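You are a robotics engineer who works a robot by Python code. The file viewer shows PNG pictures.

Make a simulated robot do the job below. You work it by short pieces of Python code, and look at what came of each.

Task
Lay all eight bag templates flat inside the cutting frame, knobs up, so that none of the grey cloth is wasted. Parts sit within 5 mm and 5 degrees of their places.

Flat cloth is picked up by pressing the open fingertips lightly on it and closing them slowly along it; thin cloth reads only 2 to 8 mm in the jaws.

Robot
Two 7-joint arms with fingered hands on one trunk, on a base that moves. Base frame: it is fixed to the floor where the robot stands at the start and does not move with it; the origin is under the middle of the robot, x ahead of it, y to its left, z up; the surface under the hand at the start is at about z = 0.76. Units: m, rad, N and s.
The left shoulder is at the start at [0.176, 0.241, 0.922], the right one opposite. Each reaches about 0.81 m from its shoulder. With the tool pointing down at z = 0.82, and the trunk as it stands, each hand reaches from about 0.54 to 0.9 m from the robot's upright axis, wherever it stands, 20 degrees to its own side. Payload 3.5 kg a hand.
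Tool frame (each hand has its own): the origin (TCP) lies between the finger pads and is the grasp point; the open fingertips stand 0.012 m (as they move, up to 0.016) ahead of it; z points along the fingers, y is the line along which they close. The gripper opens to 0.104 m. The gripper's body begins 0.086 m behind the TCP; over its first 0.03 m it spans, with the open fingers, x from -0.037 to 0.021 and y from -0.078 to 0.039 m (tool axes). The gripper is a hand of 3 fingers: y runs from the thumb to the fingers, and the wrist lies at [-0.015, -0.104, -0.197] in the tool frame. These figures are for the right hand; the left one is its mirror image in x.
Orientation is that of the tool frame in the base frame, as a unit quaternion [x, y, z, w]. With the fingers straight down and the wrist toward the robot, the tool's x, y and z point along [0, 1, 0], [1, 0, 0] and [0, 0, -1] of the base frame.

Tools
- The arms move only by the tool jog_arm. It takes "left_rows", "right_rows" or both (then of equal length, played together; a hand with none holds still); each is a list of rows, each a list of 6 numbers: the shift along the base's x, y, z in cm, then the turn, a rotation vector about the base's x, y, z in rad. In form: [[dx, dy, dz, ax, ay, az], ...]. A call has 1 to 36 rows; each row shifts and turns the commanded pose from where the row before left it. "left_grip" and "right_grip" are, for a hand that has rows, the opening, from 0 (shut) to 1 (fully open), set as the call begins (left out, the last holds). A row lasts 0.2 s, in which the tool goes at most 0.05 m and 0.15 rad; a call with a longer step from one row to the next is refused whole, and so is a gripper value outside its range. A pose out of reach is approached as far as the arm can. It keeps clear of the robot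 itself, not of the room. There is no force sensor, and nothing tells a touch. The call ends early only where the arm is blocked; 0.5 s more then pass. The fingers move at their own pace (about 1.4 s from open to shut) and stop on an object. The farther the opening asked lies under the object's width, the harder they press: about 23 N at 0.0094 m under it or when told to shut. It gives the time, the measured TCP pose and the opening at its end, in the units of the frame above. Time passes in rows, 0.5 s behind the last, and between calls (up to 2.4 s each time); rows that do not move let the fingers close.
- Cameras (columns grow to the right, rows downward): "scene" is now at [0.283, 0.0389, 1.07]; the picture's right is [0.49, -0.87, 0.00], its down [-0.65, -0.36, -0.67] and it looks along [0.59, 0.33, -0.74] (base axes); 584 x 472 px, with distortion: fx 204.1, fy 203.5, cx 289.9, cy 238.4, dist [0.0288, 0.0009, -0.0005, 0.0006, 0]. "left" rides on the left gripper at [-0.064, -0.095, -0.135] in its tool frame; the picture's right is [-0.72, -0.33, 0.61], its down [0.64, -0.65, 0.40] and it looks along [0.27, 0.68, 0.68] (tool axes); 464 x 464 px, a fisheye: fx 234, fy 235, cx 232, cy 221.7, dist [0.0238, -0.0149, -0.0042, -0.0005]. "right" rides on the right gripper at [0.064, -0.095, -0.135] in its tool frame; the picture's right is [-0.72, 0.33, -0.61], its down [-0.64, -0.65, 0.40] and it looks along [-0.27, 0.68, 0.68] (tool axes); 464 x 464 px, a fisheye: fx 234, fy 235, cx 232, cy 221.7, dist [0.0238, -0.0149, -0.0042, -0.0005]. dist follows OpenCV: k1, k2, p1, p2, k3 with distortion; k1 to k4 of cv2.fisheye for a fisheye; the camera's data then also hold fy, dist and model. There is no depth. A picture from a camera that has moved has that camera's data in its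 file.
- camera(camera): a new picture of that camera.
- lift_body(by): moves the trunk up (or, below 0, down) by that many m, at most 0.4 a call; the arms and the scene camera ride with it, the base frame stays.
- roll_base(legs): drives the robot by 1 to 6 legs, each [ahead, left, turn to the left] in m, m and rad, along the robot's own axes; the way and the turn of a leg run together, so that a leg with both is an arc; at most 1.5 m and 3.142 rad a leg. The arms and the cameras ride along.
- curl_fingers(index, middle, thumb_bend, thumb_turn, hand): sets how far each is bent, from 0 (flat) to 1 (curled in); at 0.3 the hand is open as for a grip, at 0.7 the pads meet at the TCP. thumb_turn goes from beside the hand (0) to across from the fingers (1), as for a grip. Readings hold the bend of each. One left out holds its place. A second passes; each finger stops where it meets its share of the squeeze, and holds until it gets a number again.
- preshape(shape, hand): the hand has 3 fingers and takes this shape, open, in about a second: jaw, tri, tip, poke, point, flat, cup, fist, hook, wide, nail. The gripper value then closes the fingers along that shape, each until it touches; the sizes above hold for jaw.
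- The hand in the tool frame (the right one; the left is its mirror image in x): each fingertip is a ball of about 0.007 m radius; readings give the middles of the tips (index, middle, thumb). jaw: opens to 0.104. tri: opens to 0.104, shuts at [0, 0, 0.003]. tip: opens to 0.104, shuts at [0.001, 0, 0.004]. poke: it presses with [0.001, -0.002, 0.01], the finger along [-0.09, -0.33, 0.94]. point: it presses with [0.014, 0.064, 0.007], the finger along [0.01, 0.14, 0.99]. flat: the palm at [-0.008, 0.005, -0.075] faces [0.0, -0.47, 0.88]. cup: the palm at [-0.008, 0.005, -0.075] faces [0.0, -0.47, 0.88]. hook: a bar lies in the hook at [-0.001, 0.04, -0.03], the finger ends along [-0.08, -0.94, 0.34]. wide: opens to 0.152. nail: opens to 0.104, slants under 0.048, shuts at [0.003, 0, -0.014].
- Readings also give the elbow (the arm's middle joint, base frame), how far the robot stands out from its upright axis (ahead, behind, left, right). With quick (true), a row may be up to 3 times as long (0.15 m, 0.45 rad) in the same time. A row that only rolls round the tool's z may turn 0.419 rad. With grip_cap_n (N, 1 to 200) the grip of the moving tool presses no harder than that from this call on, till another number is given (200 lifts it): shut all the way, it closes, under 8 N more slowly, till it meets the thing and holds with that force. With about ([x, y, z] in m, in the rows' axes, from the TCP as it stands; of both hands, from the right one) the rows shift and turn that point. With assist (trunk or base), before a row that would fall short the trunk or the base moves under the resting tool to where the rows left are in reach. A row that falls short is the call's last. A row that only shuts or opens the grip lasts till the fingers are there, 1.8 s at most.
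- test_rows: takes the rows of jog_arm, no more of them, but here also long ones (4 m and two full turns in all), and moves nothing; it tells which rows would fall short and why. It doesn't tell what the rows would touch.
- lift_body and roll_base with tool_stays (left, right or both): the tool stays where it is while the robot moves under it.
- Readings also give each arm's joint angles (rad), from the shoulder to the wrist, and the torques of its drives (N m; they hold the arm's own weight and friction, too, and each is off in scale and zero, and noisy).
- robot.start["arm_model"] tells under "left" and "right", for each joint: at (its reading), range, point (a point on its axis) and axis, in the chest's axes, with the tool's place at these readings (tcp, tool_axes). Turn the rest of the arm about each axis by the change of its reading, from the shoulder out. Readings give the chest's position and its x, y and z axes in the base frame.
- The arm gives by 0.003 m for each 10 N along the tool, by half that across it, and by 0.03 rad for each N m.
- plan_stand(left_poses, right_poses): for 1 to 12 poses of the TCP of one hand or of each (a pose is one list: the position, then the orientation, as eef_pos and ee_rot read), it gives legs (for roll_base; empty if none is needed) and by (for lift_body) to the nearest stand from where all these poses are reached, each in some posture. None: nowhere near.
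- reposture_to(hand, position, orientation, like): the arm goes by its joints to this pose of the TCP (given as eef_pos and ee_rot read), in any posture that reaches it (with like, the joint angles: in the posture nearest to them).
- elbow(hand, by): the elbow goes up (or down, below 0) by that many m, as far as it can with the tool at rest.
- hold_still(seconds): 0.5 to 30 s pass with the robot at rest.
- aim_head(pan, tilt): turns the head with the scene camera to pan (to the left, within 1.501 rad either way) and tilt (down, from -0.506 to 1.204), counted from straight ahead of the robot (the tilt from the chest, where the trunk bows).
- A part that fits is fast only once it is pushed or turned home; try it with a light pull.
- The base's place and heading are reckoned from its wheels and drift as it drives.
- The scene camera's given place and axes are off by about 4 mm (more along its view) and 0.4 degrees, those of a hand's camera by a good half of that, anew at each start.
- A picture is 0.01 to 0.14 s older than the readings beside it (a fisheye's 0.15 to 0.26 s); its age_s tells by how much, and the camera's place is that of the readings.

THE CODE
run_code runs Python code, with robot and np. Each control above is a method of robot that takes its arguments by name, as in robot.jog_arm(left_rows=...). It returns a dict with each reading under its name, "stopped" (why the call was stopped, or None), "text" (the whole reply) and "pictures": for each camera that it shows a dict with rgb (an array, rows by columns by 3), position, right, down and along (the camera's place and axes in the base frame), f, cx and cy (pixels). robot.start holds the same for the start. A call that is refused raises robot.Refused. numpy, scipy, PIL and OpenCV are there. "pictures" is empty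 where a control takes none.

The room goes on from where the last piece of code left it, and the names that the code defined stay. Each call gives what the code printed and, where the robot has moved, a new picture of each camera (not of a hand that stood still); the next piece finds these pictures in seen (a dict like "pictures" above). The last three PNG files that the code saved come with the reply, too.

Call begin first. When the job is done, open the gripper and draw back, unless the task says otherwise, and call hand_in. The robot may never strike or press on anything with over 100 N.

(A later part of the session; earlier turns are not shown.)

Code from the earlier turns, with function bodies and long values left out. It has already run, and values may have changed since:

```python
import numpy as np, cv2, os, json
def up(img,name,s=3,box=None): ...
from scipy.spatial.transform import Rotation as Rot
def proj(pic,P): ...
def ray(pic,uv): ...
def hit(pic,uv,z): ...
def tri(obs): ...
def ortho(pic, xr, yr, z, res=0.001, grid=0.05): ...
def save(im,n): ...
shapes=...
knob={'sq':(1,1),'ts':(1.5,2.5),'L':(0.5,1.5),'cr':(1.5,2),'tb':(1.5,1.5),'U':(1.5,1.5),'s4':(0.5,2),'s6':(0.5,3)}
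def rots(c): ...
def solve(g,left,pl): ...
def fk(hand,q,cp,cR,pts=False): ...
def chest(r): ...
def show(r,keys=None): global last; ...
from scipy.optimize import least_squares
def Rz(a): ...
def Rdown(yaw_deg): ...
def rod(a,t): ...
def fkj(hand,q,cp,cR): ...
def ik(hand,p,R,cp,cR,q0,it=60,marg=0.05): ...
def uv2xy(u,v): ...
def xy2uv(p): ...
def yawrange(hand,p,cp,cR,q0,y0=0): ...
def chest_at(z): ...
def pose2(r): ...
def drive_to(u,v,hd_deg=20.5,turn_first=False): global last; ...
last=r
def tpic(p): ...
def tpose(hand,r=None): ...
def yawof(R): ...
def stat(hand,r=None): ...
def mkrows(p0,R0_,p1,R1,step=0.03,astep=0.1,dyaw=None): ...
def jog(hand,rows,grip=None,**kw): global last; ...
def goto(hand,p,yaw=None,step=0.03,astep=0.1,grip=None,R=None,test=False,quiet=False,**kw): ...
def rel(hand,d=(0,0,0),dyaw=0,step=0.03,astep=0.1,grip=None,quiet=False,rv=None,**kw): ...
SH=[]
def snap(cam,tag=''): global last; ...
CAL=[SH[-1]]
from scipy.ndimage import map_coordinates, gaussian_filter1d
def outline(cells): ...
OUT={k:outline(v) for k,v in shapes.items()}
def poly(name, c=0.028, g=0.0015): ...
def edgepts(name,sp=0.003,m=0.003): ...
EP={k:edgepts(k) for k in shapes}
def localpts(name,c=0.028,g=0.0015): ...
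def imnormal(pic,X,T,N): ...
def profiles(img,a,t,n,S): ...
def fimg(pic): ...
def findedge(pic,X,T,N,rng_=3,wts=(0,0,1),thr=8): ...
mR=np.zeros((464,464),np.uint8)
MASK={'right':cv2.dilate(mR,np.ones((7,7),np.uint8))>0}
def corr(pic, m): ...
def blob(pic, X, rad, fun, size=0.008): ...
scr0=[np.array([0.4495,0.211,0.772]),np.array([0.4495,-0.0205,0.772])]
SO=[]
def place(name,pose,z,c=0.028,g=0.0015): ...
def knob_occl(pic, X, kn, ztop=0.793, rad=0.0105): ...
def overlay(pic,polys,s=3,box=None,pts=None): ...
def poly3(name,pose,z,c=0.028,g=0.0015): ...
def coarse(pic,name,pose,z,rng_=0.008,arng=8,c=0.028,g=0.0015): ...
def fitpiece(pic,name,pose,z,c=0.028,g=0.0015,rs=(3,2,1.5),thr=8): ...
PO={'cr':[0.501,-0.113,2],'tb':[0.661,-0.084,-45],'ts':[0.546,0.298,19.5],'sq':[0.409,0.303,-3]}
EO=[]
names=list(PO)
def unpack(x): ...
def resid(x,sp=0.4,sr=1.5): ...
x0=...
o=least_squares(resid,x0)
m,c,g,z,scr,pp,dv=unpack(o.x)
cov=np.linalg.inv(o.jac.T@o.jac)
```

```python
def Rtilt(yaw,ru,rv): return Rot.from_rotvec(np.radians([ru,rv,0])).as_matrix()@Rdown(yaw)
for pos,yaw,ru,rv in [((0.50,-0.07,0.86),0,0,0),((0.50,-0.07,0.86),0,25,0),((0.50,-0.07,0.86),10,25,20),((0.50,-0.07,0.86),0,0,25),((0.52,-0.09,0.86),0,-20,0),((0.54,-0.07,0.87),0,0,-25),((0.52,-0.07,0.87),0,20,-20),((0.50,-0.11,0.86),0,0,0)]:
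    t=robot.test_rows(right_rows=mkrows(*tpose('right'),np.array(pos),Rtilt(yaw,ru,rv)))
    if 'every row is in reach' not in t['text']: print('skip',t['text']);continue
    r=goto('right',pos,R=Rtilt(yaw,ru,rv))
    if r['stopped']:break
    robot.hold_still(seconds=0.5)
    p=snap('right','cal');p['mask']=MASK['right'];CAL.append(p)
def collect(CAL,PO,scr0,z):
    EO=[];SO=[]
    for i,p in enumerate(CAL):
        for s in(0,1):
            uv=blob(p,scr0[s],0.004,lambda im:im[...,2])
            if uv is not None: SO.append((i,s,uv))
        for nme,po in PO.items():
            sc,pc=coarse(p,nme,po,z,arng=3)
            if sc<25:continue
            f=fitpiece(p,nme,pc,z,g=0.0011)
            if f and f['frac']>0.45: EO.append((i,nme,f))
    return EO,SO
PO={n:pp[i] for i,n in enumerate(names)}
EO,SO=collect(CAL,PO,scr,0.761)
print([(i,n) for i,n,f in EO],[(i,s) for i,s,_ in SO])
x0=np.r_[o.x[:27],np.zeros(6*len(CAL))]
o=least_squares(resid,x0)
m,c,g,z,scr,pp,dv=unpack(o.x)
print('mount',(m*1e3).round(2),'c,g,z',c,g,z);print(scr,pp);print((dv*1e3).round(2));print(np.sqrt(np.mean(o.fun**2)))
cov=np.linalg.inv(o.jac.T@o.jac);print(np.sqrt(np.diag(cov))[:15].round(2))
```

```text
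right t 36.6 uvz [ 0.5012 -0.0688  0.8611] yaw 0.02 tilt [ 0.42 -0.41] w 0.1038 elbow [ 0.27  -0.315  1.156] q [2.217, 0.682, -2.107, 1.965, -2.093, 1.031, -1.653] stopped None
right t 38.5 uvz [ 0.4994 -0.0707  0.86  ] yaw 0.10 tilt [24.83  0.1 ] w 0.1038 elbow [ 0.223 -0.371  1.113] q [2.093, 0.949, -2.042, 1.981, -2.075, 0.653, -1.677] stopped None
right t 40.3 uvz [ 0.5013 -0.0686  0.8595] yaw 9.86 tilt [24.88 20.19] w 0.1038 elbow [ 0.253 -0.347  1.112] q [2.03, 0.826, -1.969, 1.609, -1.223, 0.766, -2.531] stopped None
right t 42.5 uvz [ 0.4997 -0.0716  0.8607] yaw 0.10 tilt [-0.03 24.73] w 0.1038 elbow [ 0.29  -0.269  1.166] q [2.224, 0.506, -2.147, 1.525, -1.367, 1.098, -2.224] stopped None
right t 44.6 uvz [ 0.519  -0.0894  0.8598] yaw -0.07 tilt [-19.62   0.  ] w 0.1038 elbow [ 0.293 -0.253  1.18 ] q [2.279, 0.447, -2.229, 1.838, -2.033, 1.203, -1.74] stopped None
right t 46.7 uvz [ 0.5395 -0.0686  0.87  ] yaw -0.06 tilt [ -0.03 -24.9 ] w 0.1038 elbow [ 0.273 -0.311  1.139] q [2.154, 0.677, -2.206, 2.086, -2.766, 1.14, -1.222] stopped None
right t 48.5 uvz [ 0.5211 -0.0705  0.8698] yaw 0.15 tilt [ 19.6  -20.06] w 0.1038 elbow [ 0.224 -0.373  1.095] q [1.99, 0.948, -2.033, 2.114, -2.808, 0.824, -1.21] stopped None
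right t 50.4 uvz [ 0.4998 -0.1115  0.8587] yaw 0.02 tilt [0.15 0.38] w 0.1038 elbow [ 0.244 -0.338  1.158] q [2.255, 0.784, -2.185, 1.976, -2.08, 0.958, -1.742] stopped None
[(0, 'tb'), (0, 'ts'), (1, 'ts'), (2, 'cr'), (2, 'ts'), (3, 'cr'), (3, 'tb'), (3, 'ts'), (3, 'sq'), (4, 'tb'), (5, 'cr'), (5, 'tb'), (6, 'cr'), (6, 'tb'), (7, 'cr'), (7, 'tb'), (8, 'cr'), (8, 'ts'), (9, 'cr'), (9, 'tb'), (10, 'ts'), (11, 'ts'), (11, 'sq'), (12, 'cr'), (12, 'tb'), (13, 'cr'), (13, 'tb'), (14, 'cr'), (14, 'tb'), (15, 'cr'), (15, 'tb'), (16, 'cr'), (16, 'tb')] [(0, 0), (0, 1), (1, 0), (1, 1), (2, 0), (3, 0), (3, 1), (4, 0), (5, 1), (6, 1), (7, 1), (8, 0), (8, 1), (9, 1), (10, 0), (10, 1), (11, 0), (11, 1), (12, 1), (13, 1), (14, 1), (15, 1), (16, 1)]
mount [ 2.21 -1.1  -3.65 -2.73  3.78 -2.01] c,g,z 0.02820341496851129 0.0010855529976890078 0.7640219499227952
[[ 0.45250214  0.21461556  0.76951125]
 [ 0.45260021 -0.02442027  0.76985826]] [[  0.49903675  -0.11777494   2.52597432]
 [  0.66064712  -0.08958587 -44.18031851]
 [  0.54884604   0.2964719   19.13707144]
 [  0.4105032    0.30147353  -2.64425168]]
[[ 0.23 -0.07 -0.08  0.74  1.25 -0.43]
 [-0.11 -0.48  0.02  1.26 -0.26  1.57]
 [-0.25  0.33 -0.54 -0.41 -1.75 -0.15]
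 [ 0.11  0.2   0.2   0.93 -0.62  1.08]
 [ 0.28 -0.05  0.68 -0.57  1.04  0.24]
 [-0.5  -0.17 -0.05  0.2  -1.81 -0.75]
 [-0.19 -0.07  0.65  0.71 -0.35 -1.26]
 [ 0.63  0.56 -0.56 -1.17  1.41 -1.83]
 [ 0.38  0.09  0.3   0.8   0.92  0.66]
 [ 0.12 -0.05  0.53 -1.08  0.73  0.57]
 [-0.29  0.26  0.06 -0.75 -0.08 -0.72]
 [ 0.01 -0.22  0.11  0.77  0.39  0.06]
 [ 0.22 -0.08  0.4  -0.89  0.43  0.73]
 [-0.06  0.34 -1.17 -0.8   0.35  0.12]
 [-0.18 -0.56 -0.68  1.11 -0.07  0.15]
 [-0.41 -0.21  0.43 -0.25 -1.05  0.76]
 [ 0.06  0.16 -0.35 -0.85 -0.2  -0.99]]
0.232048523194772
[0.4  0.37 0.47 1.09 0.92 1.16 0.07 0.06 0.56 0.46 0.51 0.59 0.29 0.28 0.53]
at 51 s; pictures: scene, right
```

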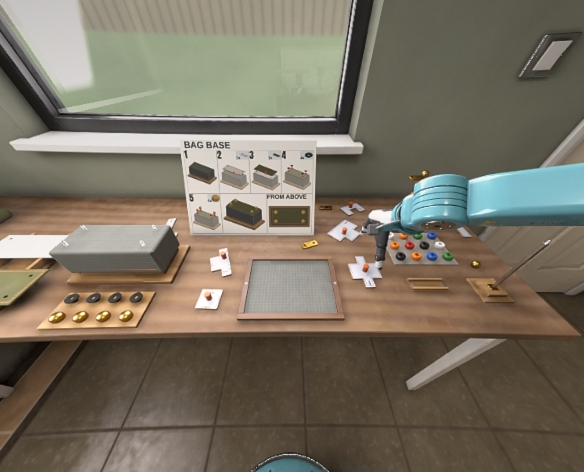

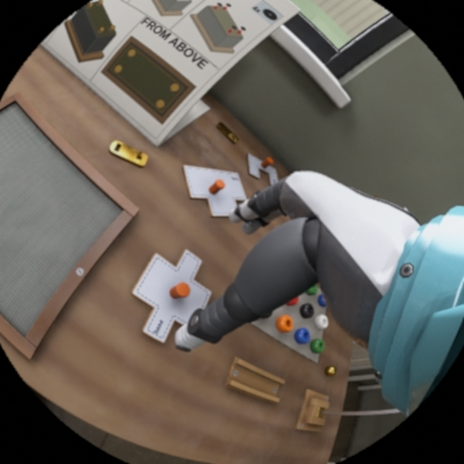

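```python
MOUNT={'right':m.copy(),'left':np.zeros(6),'scene':np.zeros(6)}
CC=[corr(p,m+dv[i]) for i,p in enumerate(CAL)]
CELL,GAP,ZP=c,g,z
SCR=scr.copy();PP0={n:pp[i].copy() for i,n in enumerate(names)}
# knob tops
def orange(im): return im[...,0]-im[...,2]
ims=[]
for zz in (0.789,0.792,0.795):
    acc=[ortho(CC[i],(0.479,0.519),(-0.1378,-0.0978),zz,0.0002,0)[:200,:200] for i in (3,5,6,7,8,14,16)]
    for a_ in acc: cv2.circle(a_,(100,100),35,(0,255,0),1)
    ims.append(np.hstack(acc))
save(np.vstack(ims),'a.png')
# frame edge profiles on plane z=0.769
import matplotlib;matplotlib.use('Agg');import matplotlib.pyplot as plt
fig,ax=plt.subplots(4,2,figsize=(16,14))
S=np.arange(-0.006,0.022,0.0002)
sides={'left':((0.4525,0.207),(0,1),(1,0),0.06),'right':((0.4525,-0.017),(0,-1),(1,0),0.06),'far':((0.537,0.095),(1,0),(0,1),0.09),'near':((0.368,0.095),(-1,0),(0,1),0.09)}
for k,(nme,(c0,n_,t_,L)) in enumerate(sides.items()):
    for i,p in enumerate(CC):
        tt=np.linspace(-L,L,60);tt=tt[np.abs(tt)>0.008]
        Q=np.array(c0)+tt[:,None,None]*np.array(t_)+S[None,:,None]*np.array(n_);Q=np.concatenate([Q,np.full(Q.shape[:2]+(1,),0.769)],-1)
        uv=proj(p,Q).astype(np.float32);ok=(np.hypot(uv[...,0]-232,uv[...,1]-222)<235).all(1)&(uv>3).all((1,2))&(uv<460).all((1,2))
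        if ok.sum()<15:continue
        uv=uv[ok];ok=~p['mask'][uv[...,1].astype(int),uv[...,0].astype(int)].any(1)
        if ok.sum()<15:continue
        pr=cv2.remap(fimg(p),uv[ok][...,0],uv[ok][...,1],cv2.INTER_CUBIC).mean(0)
        d=p['position'][:2]-np.array(c0);sl=-(d@np.array(n_))/(p['position'][2]-0.769)
        ax[k,0].plot(S*1e3,pr[:,0],label='%d %.2f'%(i,sl));ax[k,1].plot(S*1e3,(pr[:,0]-pr[:,2])/(pr.sum(1)))
    ax[k,0].set_title(nme);ax[k,0].legend(fontsize=7);ax[k,0].grid();ax[k,1].grid()
plt.tight_layout();plt.savefig('b.png',dpi=90);plt.close()
```

```text
Traceback (most recent call last):
  File "code17", line 15, in <module>
    import matplotlib;matplotlib.use('Agg');import matplotlib.pyplot as plt
    ^^^^^^^^^^^^^^^^^
ModuleNotFoundError: No module named 'matplotlib'
at 51 s; pictures: a.png
```

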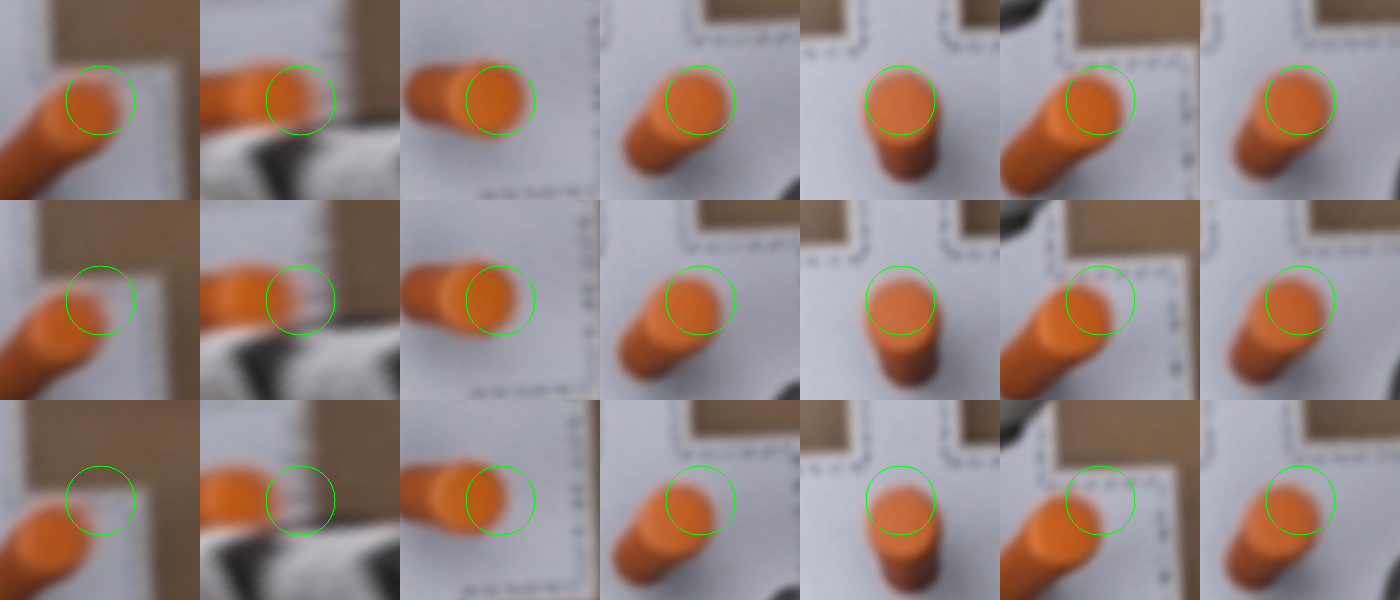

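```python
def sideview(pic,kn,z0=0.755,z1=0.80,hw=0.018,res=0.00015):
    d=np.array(kn[:2])-pic['position'][:2];d/=np.linalg.norm(d);t=np.array([d[1],-d[0],0])
    s=np.arange(-hw,hw,res);zz=np.arange(z1,z0,-res)
    P=np.array([kn[0],kn[1],0])+s[None,:,None]*t+zz[:,None,None]*np.array([0,0,1.])
    uv=proj(pic,P).astype(np.float32);im=np.ascontiguousarray(cv2.remap(pic['rgb'],uv[...,0],uv[...,1],cv2.INTER_CUBIC))
    for z_ in np.arange(0.76,z1,0.01):
        r_=int((z1-z_)/res);cv2.line(im,(0,r_),(25,r_),(0,255,0),1);cv2.putText(im,'%.2f'%z_,(0,r_-2),0,0.35,(0,255,0),1)
    for x in(-0.007,0.007):cv2.line(im,(int((x+hw)/res),0),(int((x+hw)/res),25),(0,255,0),1)
    return im
row1=[sideview(CC[i],PP0[n]) for i,n in[(3,'cr'),(14,'cr'),(15,'cr'),(2,'ts'),(3,'sq'),(6,'tb')]]
row2=[]
for zz in(0.785,0.787):
    acc=[ortho(CC[i],(0.475,0.523),(-0.1418,-0.0938),zz,0.0002,0)[:240,:240] for i in (3,6,7,8,14,16)]
    for a_ in acc: cv2.circle(a_,(120,120),35,(0,255,0),1)
    row2.append(np.hstack(acc))
r1=np.hstack(row1)[:,:1440]
save(np.vstack([r1]+row2),'a.png')
S=np.arange(-0.006,0.022,0.0002)
sides={'left':((0.4525,0.207),(0,1),(1,0),0.06),'right':((0.4525,-0.017),(0,-1),(1,0),0.06),'far':((0.537,0.095),(1,0),(0,1),0.09),'near':((0.368,0.095),(-1,0),(0,1),0.09)}
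cols=[]
for k,(nme,(c0,n_,t_,L)) in enumerate(sides.items()):
    rows=[]
    for i,p in enumerate(CC):
        tt=np.linspace(-L,L,60);tt=tt[np.abs(tt)>0.008]
        Q=np.array(c0)+tt[:,None,None]*np.array(t_)+S[None,:,None]*np.array(n_);Q=np.concatenate([Q,np.full(Q.shape[:2]+(1,),0.769)],-1)
        uv=proj(p,Q).astype(np.float32);ok=(np.hypot(uv[...,0]-232,uv[...,1]-222)<235).all(1)&(uv>3).all((1,2))&(uv<460).all((1,2))
        if ok.sum()<15:continue
        uv=uv[ok];ok=~p['mask'][uv[...,1].astype(int),uv[...,0].astype(int)].any(1)
        if ok.sum()<15:continue
        pr=cv2.remap(fimg(p),uv[ok][...,0],uv[ok][...,1],cv2.INTER_CUBIC).mean(0)
        d=p['position'][:2]-np.array(c0);sl=-(d@np.array(n_))/(p['position'][2]-0.769)
        im=cv2.resize(np.clip(pr*1.6,0,255).astype(np.uint8)[None],(420,50),interpolation=cv2.INTER_LINEAR);cv2.putText(im,'%s %d %.2f'%(nme,i,sl),(200,20),0,0.5,(255,255,0),1)
        for x in range(-6,22,2):cv2.line(im,((x+6)*15+1,0),((x+6)*15+1,16 if x==0 else 6),(0,255,0),1)
        rows.append((sl,im))
    rows=[r_[1] for r_ in sorted(rows,key=lambda t:t[0])]
    cols.append(np.vstack(rows+[np.zeros((50,420,3),np.uint8)]*(17-len(rows))))
save(np.hstack(cols),'b.png')
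```

```text
at 51 s; pictures: a.png, b.png
```

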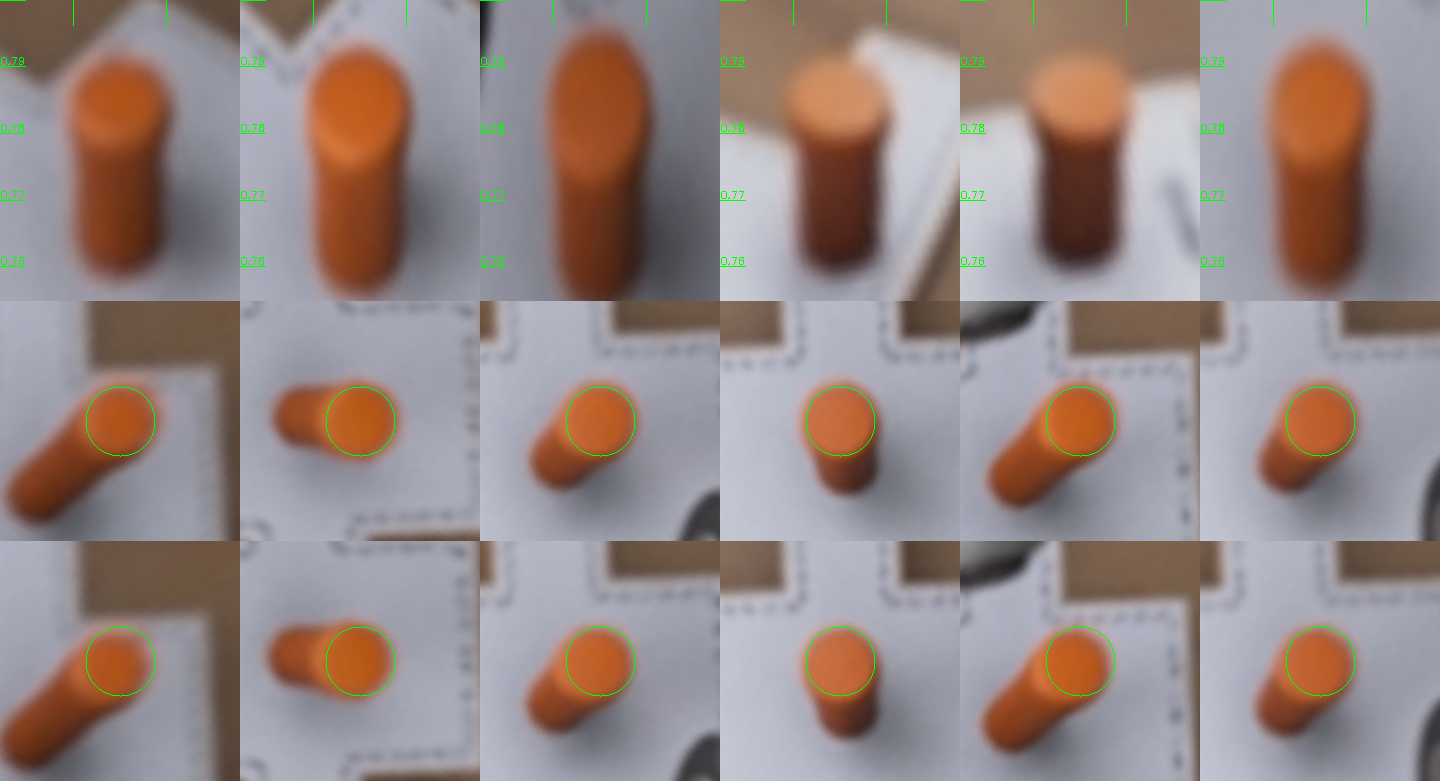

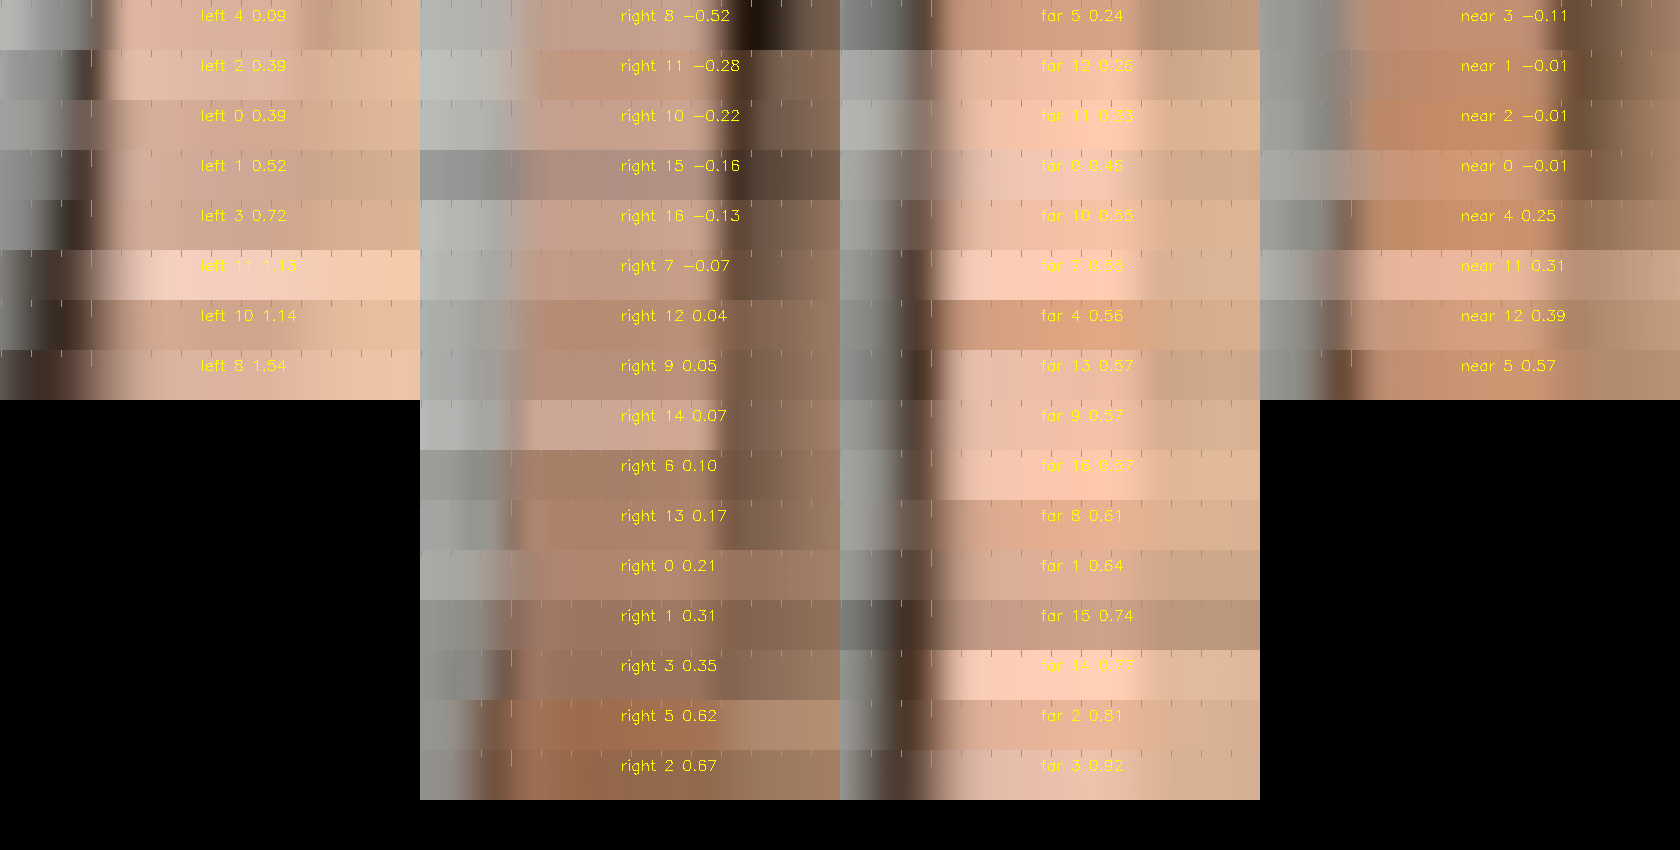

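```python
FR=np.array([0.45248,0.0951,0.0])  # frame centre u,v, angle deg
def tips(h): 
    t=np.array(last[h+'_fingertips']);print(h,'tips',t.tolist(),'bend',last[h+'_bend'],'w',last[h+'_grip_width']);return t
kn=PP0['cr']
def tcp_for(knxy,yaw,z,hand='right',off=None):
    off=np.array([-0.002 if hand=='right' else 0.002,0.0,0]) if off is None else np.array(off)
    return np.array([knxy[0],knxy[1],z])-Rdown(yaw)@off
r=goto('right',tcp_for(kn,-50,0.83),-50,grip=0.36)
robot.hold_still(seconds=0.7)
p=snap('right');tips('right')
pc=corr(p,MOUNT['right'])
T=np.array(last['right_fingertips'])@p['tR'].T+p['tp']
up(overlay(pc,[poly3('cr',kn,ZP,CELL,GAP)],s=3,pts=proj(pc,T)),'a.png',1)
```

```text
right t 53.1 uvz [ 0.5    -0.1161  0.8322] yaw -50.09 tilt [ 0.04 -0.23] w 0.0373 elbow [ 0.295 -0.268  1.139] q [2.108, 0.517, -2.105, 1.799, -1.967, 1.492, -0.942] stopped None
right tips [[0.0059, 0.0259, 0.0042], [-0.0109, 0.0249, 0.0039], [-0.0003, -0.0266, 0.0029]] bend [0.56, 0.56, 0.56, 1.0] w 0.0373
at 54 s; pictures: scene, right, a.png
```

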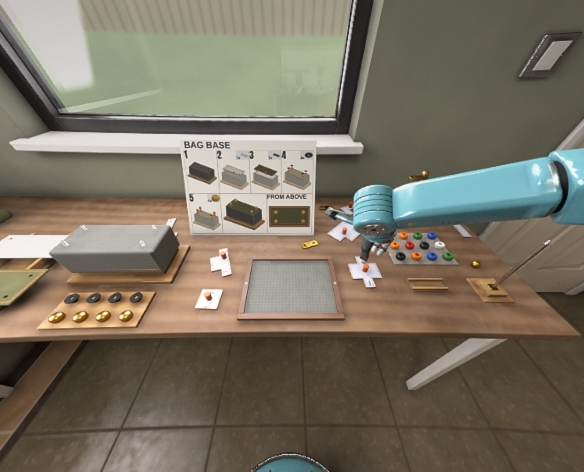

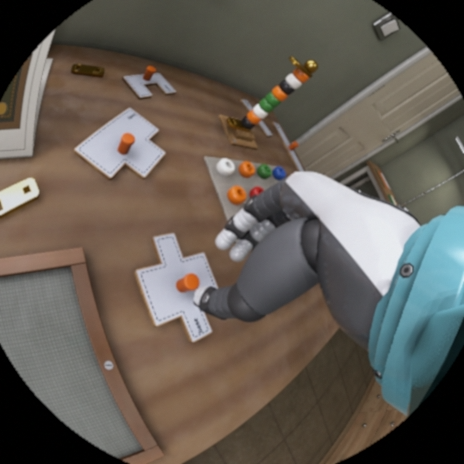

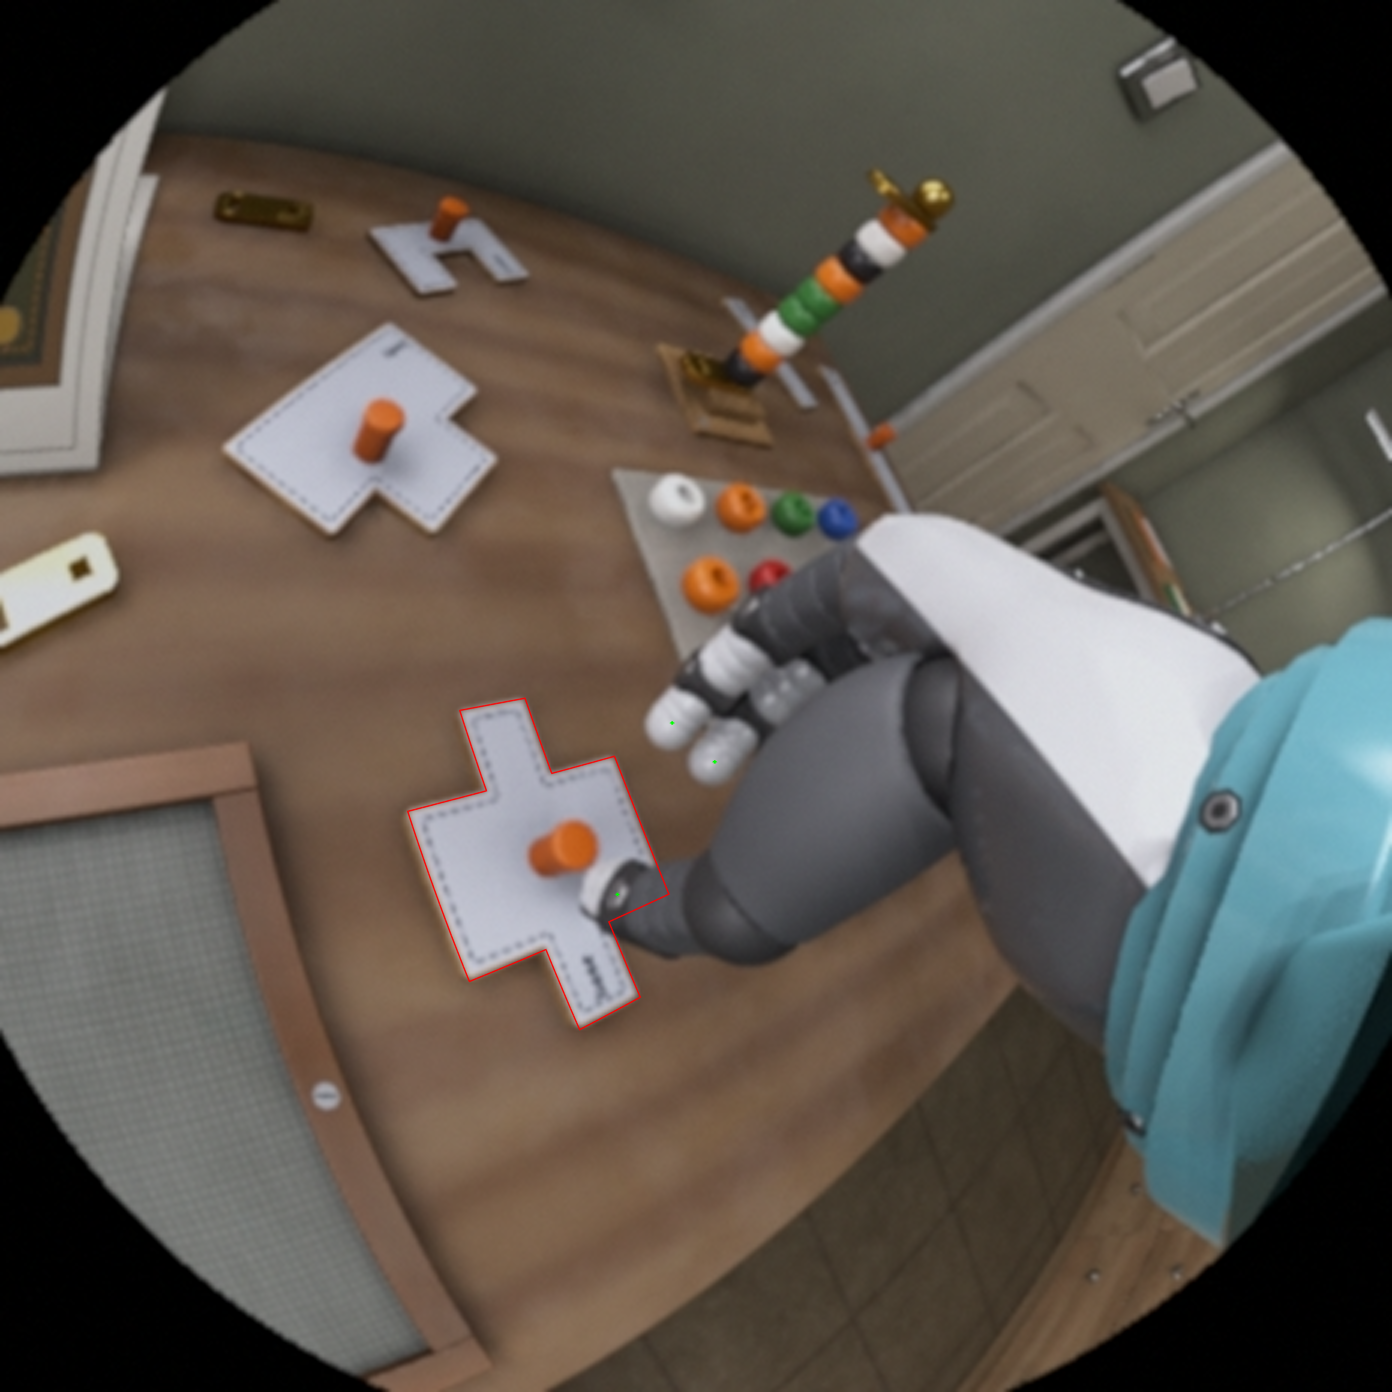

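```python
def camC(p):
    C=np.array([p['right'],p['down'],p['along']]).T;U,_,Vt=np.linalg.svd(C);return U@Vt
rp=[p for p in SH if p['cam']=='right']
cpos=np.array([p['tR'].T@(p['position']-p['tp']) for p in rp]);crot=Rot.from_matrix([p['tR'].T@camC(p) for p in rp])
print(cpos.mean(0),cpos.std(0),(crot*crot.mean().inv()).as_rotvec().std(0))
CT={'right':(cpos.mean(0),crot.mean().as_matrix())}
Mx=np.diag([-1,1,1.]);CT['left']=(Mx@CT['right'][0],Mx@CT['right'][1]@Mx)
def look(hand,tag='',wait=0.5):
    if wait: robot.hold_still(seconds=wait)
    p=snap(hand,tag);t,Rc=CT[hand]
    Rt=camC(p)@Rc.T;pt=p['position']-Rt@t
    q=corr(p,MOUNT[hand]);q['Rt']=Rt;q['pt']=pt;q['raw']=p
    q['mask']=handmask(hand,q)
    return q
def handmask(hand,q):
    mk=np.zeros((464,464),np.uint8)
    body=np.array([(680,880),(720,800),(790,700),(740,640),(780,580),(860,535),(890,505),(960,510),(1170,600),(1270,665),(1391,610),(1391,1391),(1200,1250),(1110,1130),(1100,1030),(1020,990),(950,850),(800,950),(750,975),(690,965)])/3
    if hand=='left':body[:,0]=463-body[:,0]
    cv2.fillPoly(mk,[np.round(body).astype(np.int32)],1)
    T=proj(q,np.array(q['read'][hand+'_fingertips'])@q['Rt'].T+q['pt'])
    ends=np.array([(800,590),(830,640),(700,910)])/3
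    if hand=='left':ends[:,0]=463-ends[:,0]
    for t,e,w in zip(T,ends,(24,24,34)):
        cv2.line(mk,tuple(np.round(t).astype(int).tolist()),tuple(np.round(e).astype(int).tolist()),1,w)
    return cv2.dilate(mk,np.ones((5,5),np.uint8))>0
def intool(q,P): return q['Rt'].T@(np.array(P)-q['pt'])
def tiltof(R):
    y=yawof(R);return np.degrees(Rot.from_matrix(R@Rdown(y).T).as_rotvec())[:2]
def meas(q,name,guess,z=None,rng_=0.008,arng=6):
    z=ZP if z is None else z
    sc,pc=coarse(q,name,guess,z,rng_,arng,CELL,GAP);f=fitpiece(q,name,pc,z,CELL,GAP)
    print(name,'pose',f['pose'].round(4),'rms %.2f frac %.2f'%(f['rms'],f['frac']),'| tcp',q['pt'].round(4),'yaw %.2f'%yawof(q['Rt']),'tilt',tiltof(q['Rt']).round(2),'knob in tool mm',(intool(q,[*f['pose'][:2],z])*1e3).round(1))
    return f
q=look('right');f=meas(q,'cr',kn)
d=tcp_for(f['pose'],-50,0.795)-q['pt'];rel('right',d,step=0.012)
q=look('right');f=meas(q,'cr',kn)
d=tcp_for(f['pose'],-50,0.7805)-q['pt'];rel('right',d,step=0.006)
q=look('right');f=meas(q,'cr',kn)
im=overlay(q,[poly3('cr',f['pose'],ZP,CELL,GAP)],s=4,pts=f['e'][f['ok']],box=(100,150,360,400));save(im,'a.png')
```

```text
[ 0.064103   -0.09494308 -0.13538821] [0.00067668 0.00085463 0.00098841] [0.00197161 0.00154257 0.001549  ]
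cr pose [ 0.4993 -0.1174  2.4993] rms 0.33 frac 0.83 | tcp [ 0.501  -0.1177  0.8302] yaw -50.05 tilt [-0.02 -0.19] knob in tool mm [-1.3 -1.5 66.2]
right t 55.3 uvz [ 0.5011 -0.1161  0.7958] yaw -50.09 tilt [-0.07 -0.25] w 0.0373 elbow [ 0.304 -0.264  1.118] q [2.035, 0.492, -2.131, 1.77, -2.026, 1.456, -0.899] stopped None
cr pose [ 0.4987 -0.1176  2.7096] rms 0.22 frac 0.64 | tcp [ 0.4999 -0.1151  0.796 ] yaw -49.96 tilt [ 0.02 -0.24] knob in tool mm [-2.6  1.  32. ]
right t 56.7 uvz [ 0.5016 -0.1149  0.7789] yaw -50.09 tilt [ 0.02 -0.11] w 0.0373 elbow [ 0.306 -0.263  1.107] q [1.998, 0.48, -2.143, 1.745, -2.053, 1.436, -0.885] stopped None
cr pose [ 0.4991 -0.1176  2.6685] rms 0.32 frac 0.49 | tcp [ 0.5019 -0.1152  0.7791] yaw -50.05 tilt [-0.01 -0.21] knob in tool mm [-3.7 -0.  15. ]
at 57 s; pictures: scene, right, a.png
```

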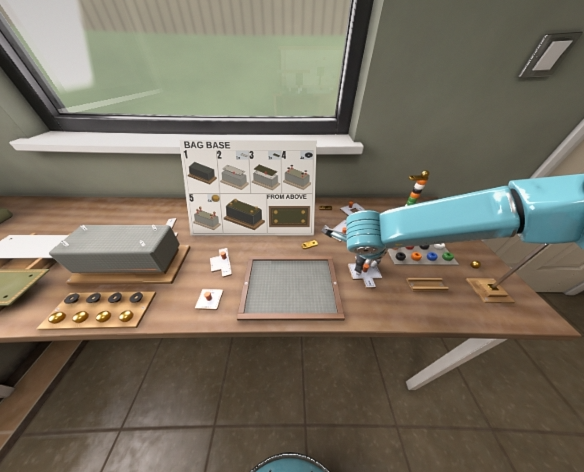

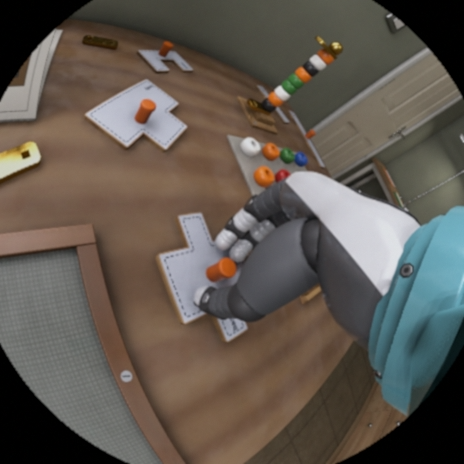

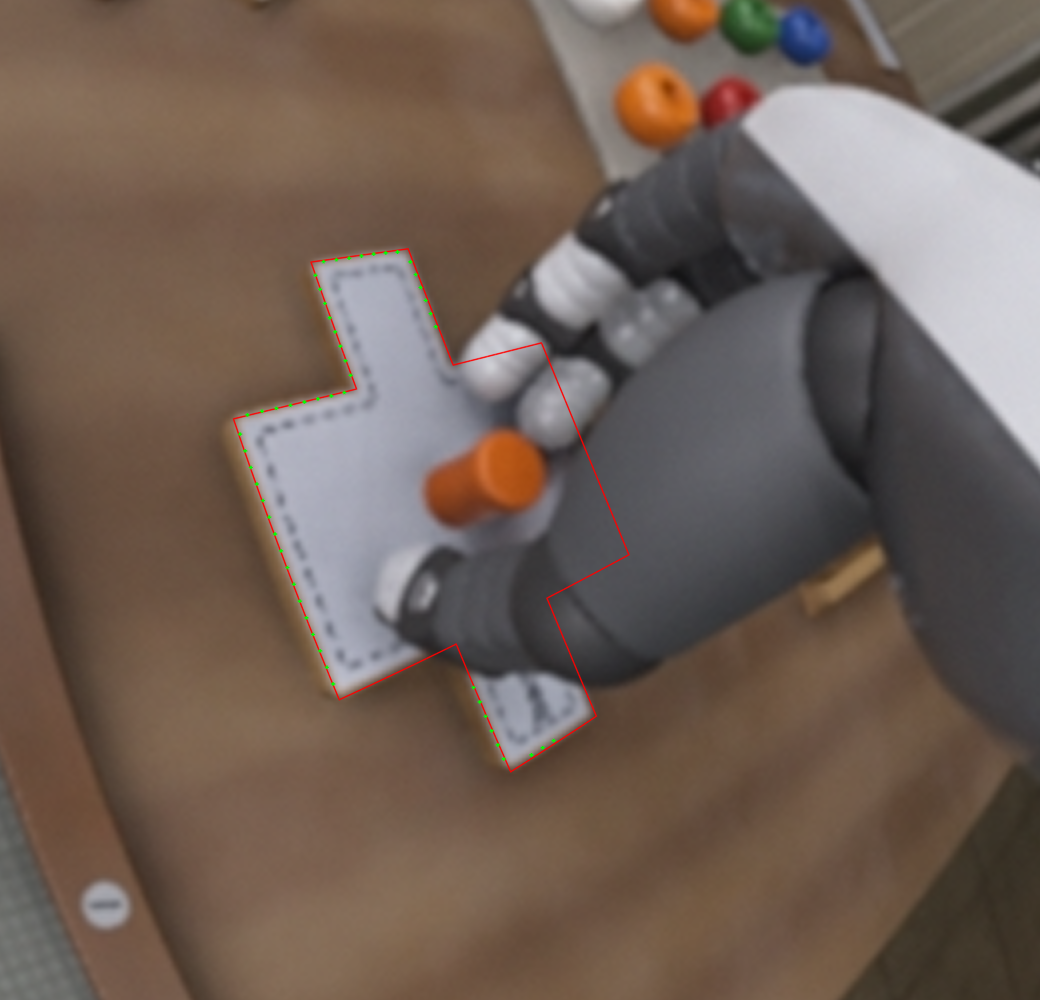

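```python
def tcp_vis(q,f,true):
    # TCP corrected by how the known static piece appears
    return q['pt']-np.r_[f['pose'][:2]-true[:2],0]
prev=tcp_vis(q,f,kn)
for k in range(5):
    d=tcp_for(kn,-50,0.7805)-prev
    if k in(2,3): d=np.zeros(3)
    rel('right',d,quiet=True)
    q=look('right');f=meas(q,'cr',kn,rng_=0.003,arng=1.5);now=tcp_vis(q,f,kn)
    print('  cmd',(d*1e3).round(2),'got',((now-prev)*1e3).round(2),'read',tpose('right')[0].round(4),last['right_joint angles']);prev=now
```

```text
cr pose [ 0.4998 -0.117   2.6888] rms 0.34 frac 0.59 | tcp [ 0.5009 -0.1158  0.7807] yaw -50.03 tilt [ 0.07 -0.25] knob in tool mm [-1.8  0.2 16.7]
  cmd [-1.27 -1.1   1.43] got [-1.66 -1.13  1.66] read [ 0.5003 -0.1157  0.7817] [2.004, 0.487, -2.143, 1.756, -2.054, 1.438, -0.881]
cr pose [ 0.4998 -0.1171  2.7032] rms 0.32 frac 0.59 | tcp [ 0.5008 -0.1157  0.7807] yaw -50.02 tilt [ 0.06 -0.24] knob in tool mm [-1.7  0.4 16.7]
  cmd [ 0.39  0.03 -0.23] got [-0.11  0.1   0.  ] read [ 0.5003 -0.1157  0.7816] [2.004, 0.487, -2.143, 1.756, -2.054, 1.438, -0.883]
cr pose [ 0.4997 -0.1171  2.6857] rms 0.32 frac 0.59 | tcp [ 0.5008 -0.1157  0.7807] yaw -50.02 tilt [ 0.06 -0.24] knob in tool mm [-1.8  0.3 16.7]
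  cmd [0. 0. 0.] got [ 0.04 -0.    0.  ] read [ 0.5003 -0.1157  0.7816] [2.004, 0.487, -2.143, 1.756, -2.054, 1.438, -0.883]
cr pose [ 0.4997 -0.1171  2.686 ] rms 0.31 frac 0.59 | tcp [ 0.5008 -0.1157  0.7807] yaw -50.02 tilt [ 0.06 -0.24] knob in tool mm [-1.7  0.3 16.7]
  cmd [0. 0. 0.] got [ 0.   -0.03 -0.  ] read [ 0.5003 -0.1157  0.7816] [2.004, 0.487, -2.143, 1.756, -2.054, 1.438, -0.883]
cr pose [ 0.4988 -0.118   2.6388] rms 0.17 frac 0.58 | tcp [ 0.5007 -0.1161  0.7815] yaw -50.04 tilt [ 0.06 -0.2 ] knob in tool mm [-2.7  0.1 17.5]
  cmd [ 0.46 -0.04 -0.23] got [0.88 0.53 0.81] read [ 0.5007 -0.1159  0.7803] [2.004, 0.485, -2.143, 1.752, -2.053, 1.436, -0.885]
at 62 s; pictures: scene
```

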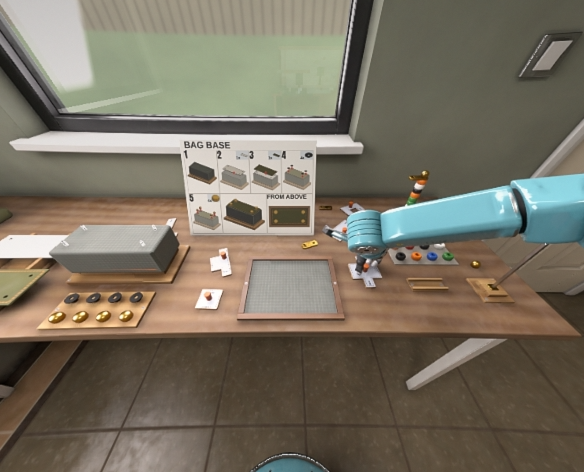

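```python
def fit6(q,name,pos,R,rs=(3,2,1.5),prior=None,thr=8):
    # full 6-dof fit of a piece; pos = knob foot on the top face, R = its axes (table frame)
    X0,T0,N0=localpts(name,CELL,GAP);pos=np.array(pos,float);pos0=pos.copy();Rp=R.copy()
    for rr in rs:
        X=X0@R.T+pos;e,n,ok,s=findedge(q,X,T0@R.T,N0@R.T,rr,thr=thr);ok&=~knob_occl(q,X,pos,ztop=pos[2]+0.023)
        def f(x):
            Rn=Rot.from_rotvec(x[3:]*0.01).as_matrix()@R;pn=pos+x[:3]*1e-3
            r=((proj(q,X0@Rn.T+pn)-e)*n).sum(1)[ok]
            r=0.3*np.sign(r)*np.sqrt(np.log1p((r/0.3)**2))
            if prior is not None:
                rv=Rot.from_matrix(Rn@Rp.T).as_rotvec()
                r=np.r_[r,0.35*(pn[2]-pos0[2])/prior[0],0.35*rv[:2]/np.radians(prior[1])]
            return r
        o=least_squares(f,np.zeros(6));R=Rot.from_rotvec(o.x[3:]*0.01).as_matrix()@R;pos=pos+o.x[:3]*1e-3
    res=((proj(q,X0@R.T+pos)-e)*n).sum(1);ok2=ok&(np.abs(res)<0.8)
    sd=np.sqrt(np.diag(np.linalg.pinv(o.jac.T@o.jac)))*0.25
    ang=np.degrees(np.arctan2(R[1,0]-R[0,1],R[0,0]+R[1,1]));tl=np.degrees(Rot.from_matrix(R@Rz(np.radians(ang)).T).as_rotvec())[:2]
    return dict(pos=pos,R=R,ang=ang,tilt=tl,e=e,ok=ok2,rms=np.sqrt(np.mean(res[ok2]**2)),frac=ok2.mean(),sd=sd,pt=intool(q,pos),Rt=q['Rt'].T@R)
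def pr6(name,f): print(name,'pos',f['pos'].round(4),'ang %.2f'%f['ang'],'tilt',f['tilt'].round(2),'rms %.2f frac %.2f'%(f['rms'],f['frac']),'sd',(f['sd']*[1,1,1,.57,.57,.57]).round(2),'in tool',(f['pt']*1e3).round(2))
def poly6(name,f):
    P=poly(name,CELL,GAP);return np.c_[P,np.zeros(len(P))]@f['R'].T+f['pos']
f0=fit6(q,'cr',[*kn[:2],ZP],Rz(np.radians(kn[2])));pr6('before',f0)
r=jog('right',[[0]*6]*6,grip=0,grip_cap_n=12);stat('right');tips('right')
q=look('right');f1=fit6(q,'cr',f0['pos'],f0['R'],rs=(5,3,2,1.5));pr6('closed',f1)
a1=overlay(q,[poly6('cr',f1)],s=4,pts=f1['e'][f1['ok']],box=(120,170,320,370))
rel('right',(0,0,0.025),step=0.005)
q=look('right');f2=fit6(q,'cr',q['pt']+q['Rt']@f1['pt'],q['Rt']@f1['Rt'],rs=(5,3,2,1.5));pr6('lifted',f2);tips('right')
save(np.hstack([a1,overlay(q,[poly6('cr',f2)],s=4,pts=f2['e'][f2['ok']],box=(120,170,320,370))]),'a.png')
```

```text
before pos [ 0.4988 -0.118   0.7638] ang 2.50 tilt [0.24 0.25] rms 0.13 frac 0.58 sd [0.06 0.13 0.16 0.26 0.17 0.11] in tool [-2.75  0.21 17.71]
right t 64.0 uvz [ 0.5007 -0.1159  0.7802] yaw -50.09 tilt [-0.06 -0.36] w 0.006 elbow [ 0.302 -0.262  1.113] q [2.002, 0.485, -2.143, 1.752, -2.054, 1.436, -0.885] stopped None
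right tips [[0.006, 0.0085, 0.004], [-0.0105, 0.0079, 0.0039], [-0.0001, -0.0122, 0.0028]] bend [0.7, 0.69, 0.66, 1.0] w 0.006
closed pos [ 0.4981 -0.1183  0.7641] ang 2.05 tilt [0.54 0.59] rms 0.13 frac 0.63 sd [0.05 0.13 0.16 0.24 0.17 0.11] in tool [-3.53 -0.07 17.5 ]
right t 65.9 uvz [ 0.5003 -0.1166  0.806 ] yaw -49.99 tilt [ 0.04 -0.23] w 0.0056 elbow [ 0.301 -0.268  1.124] q [2.051, 0.504, -2.121, 1.782, -2.018, 1.468, -0.911] stopped None
lifted pos [ 0.4978 -0.12    0.7868] ang -2.03 tilt [3.2 0.9] rms 0.16 frac 0.64 sd [0.05 0.13 0.17 0.21 0.16 0.1 ] in tool [-3.88 -0.21 17.36]
right tips [[0.0057, 0.0063, 0.0042], [-0.0105, 0.0079, 0.0039], [-0.0003, -0.0123, 0.0016]] bend [0.7, 0.69, 0.66, 1.0] w 0.0056
at 66 s; pictures: scene, right, a.png
```

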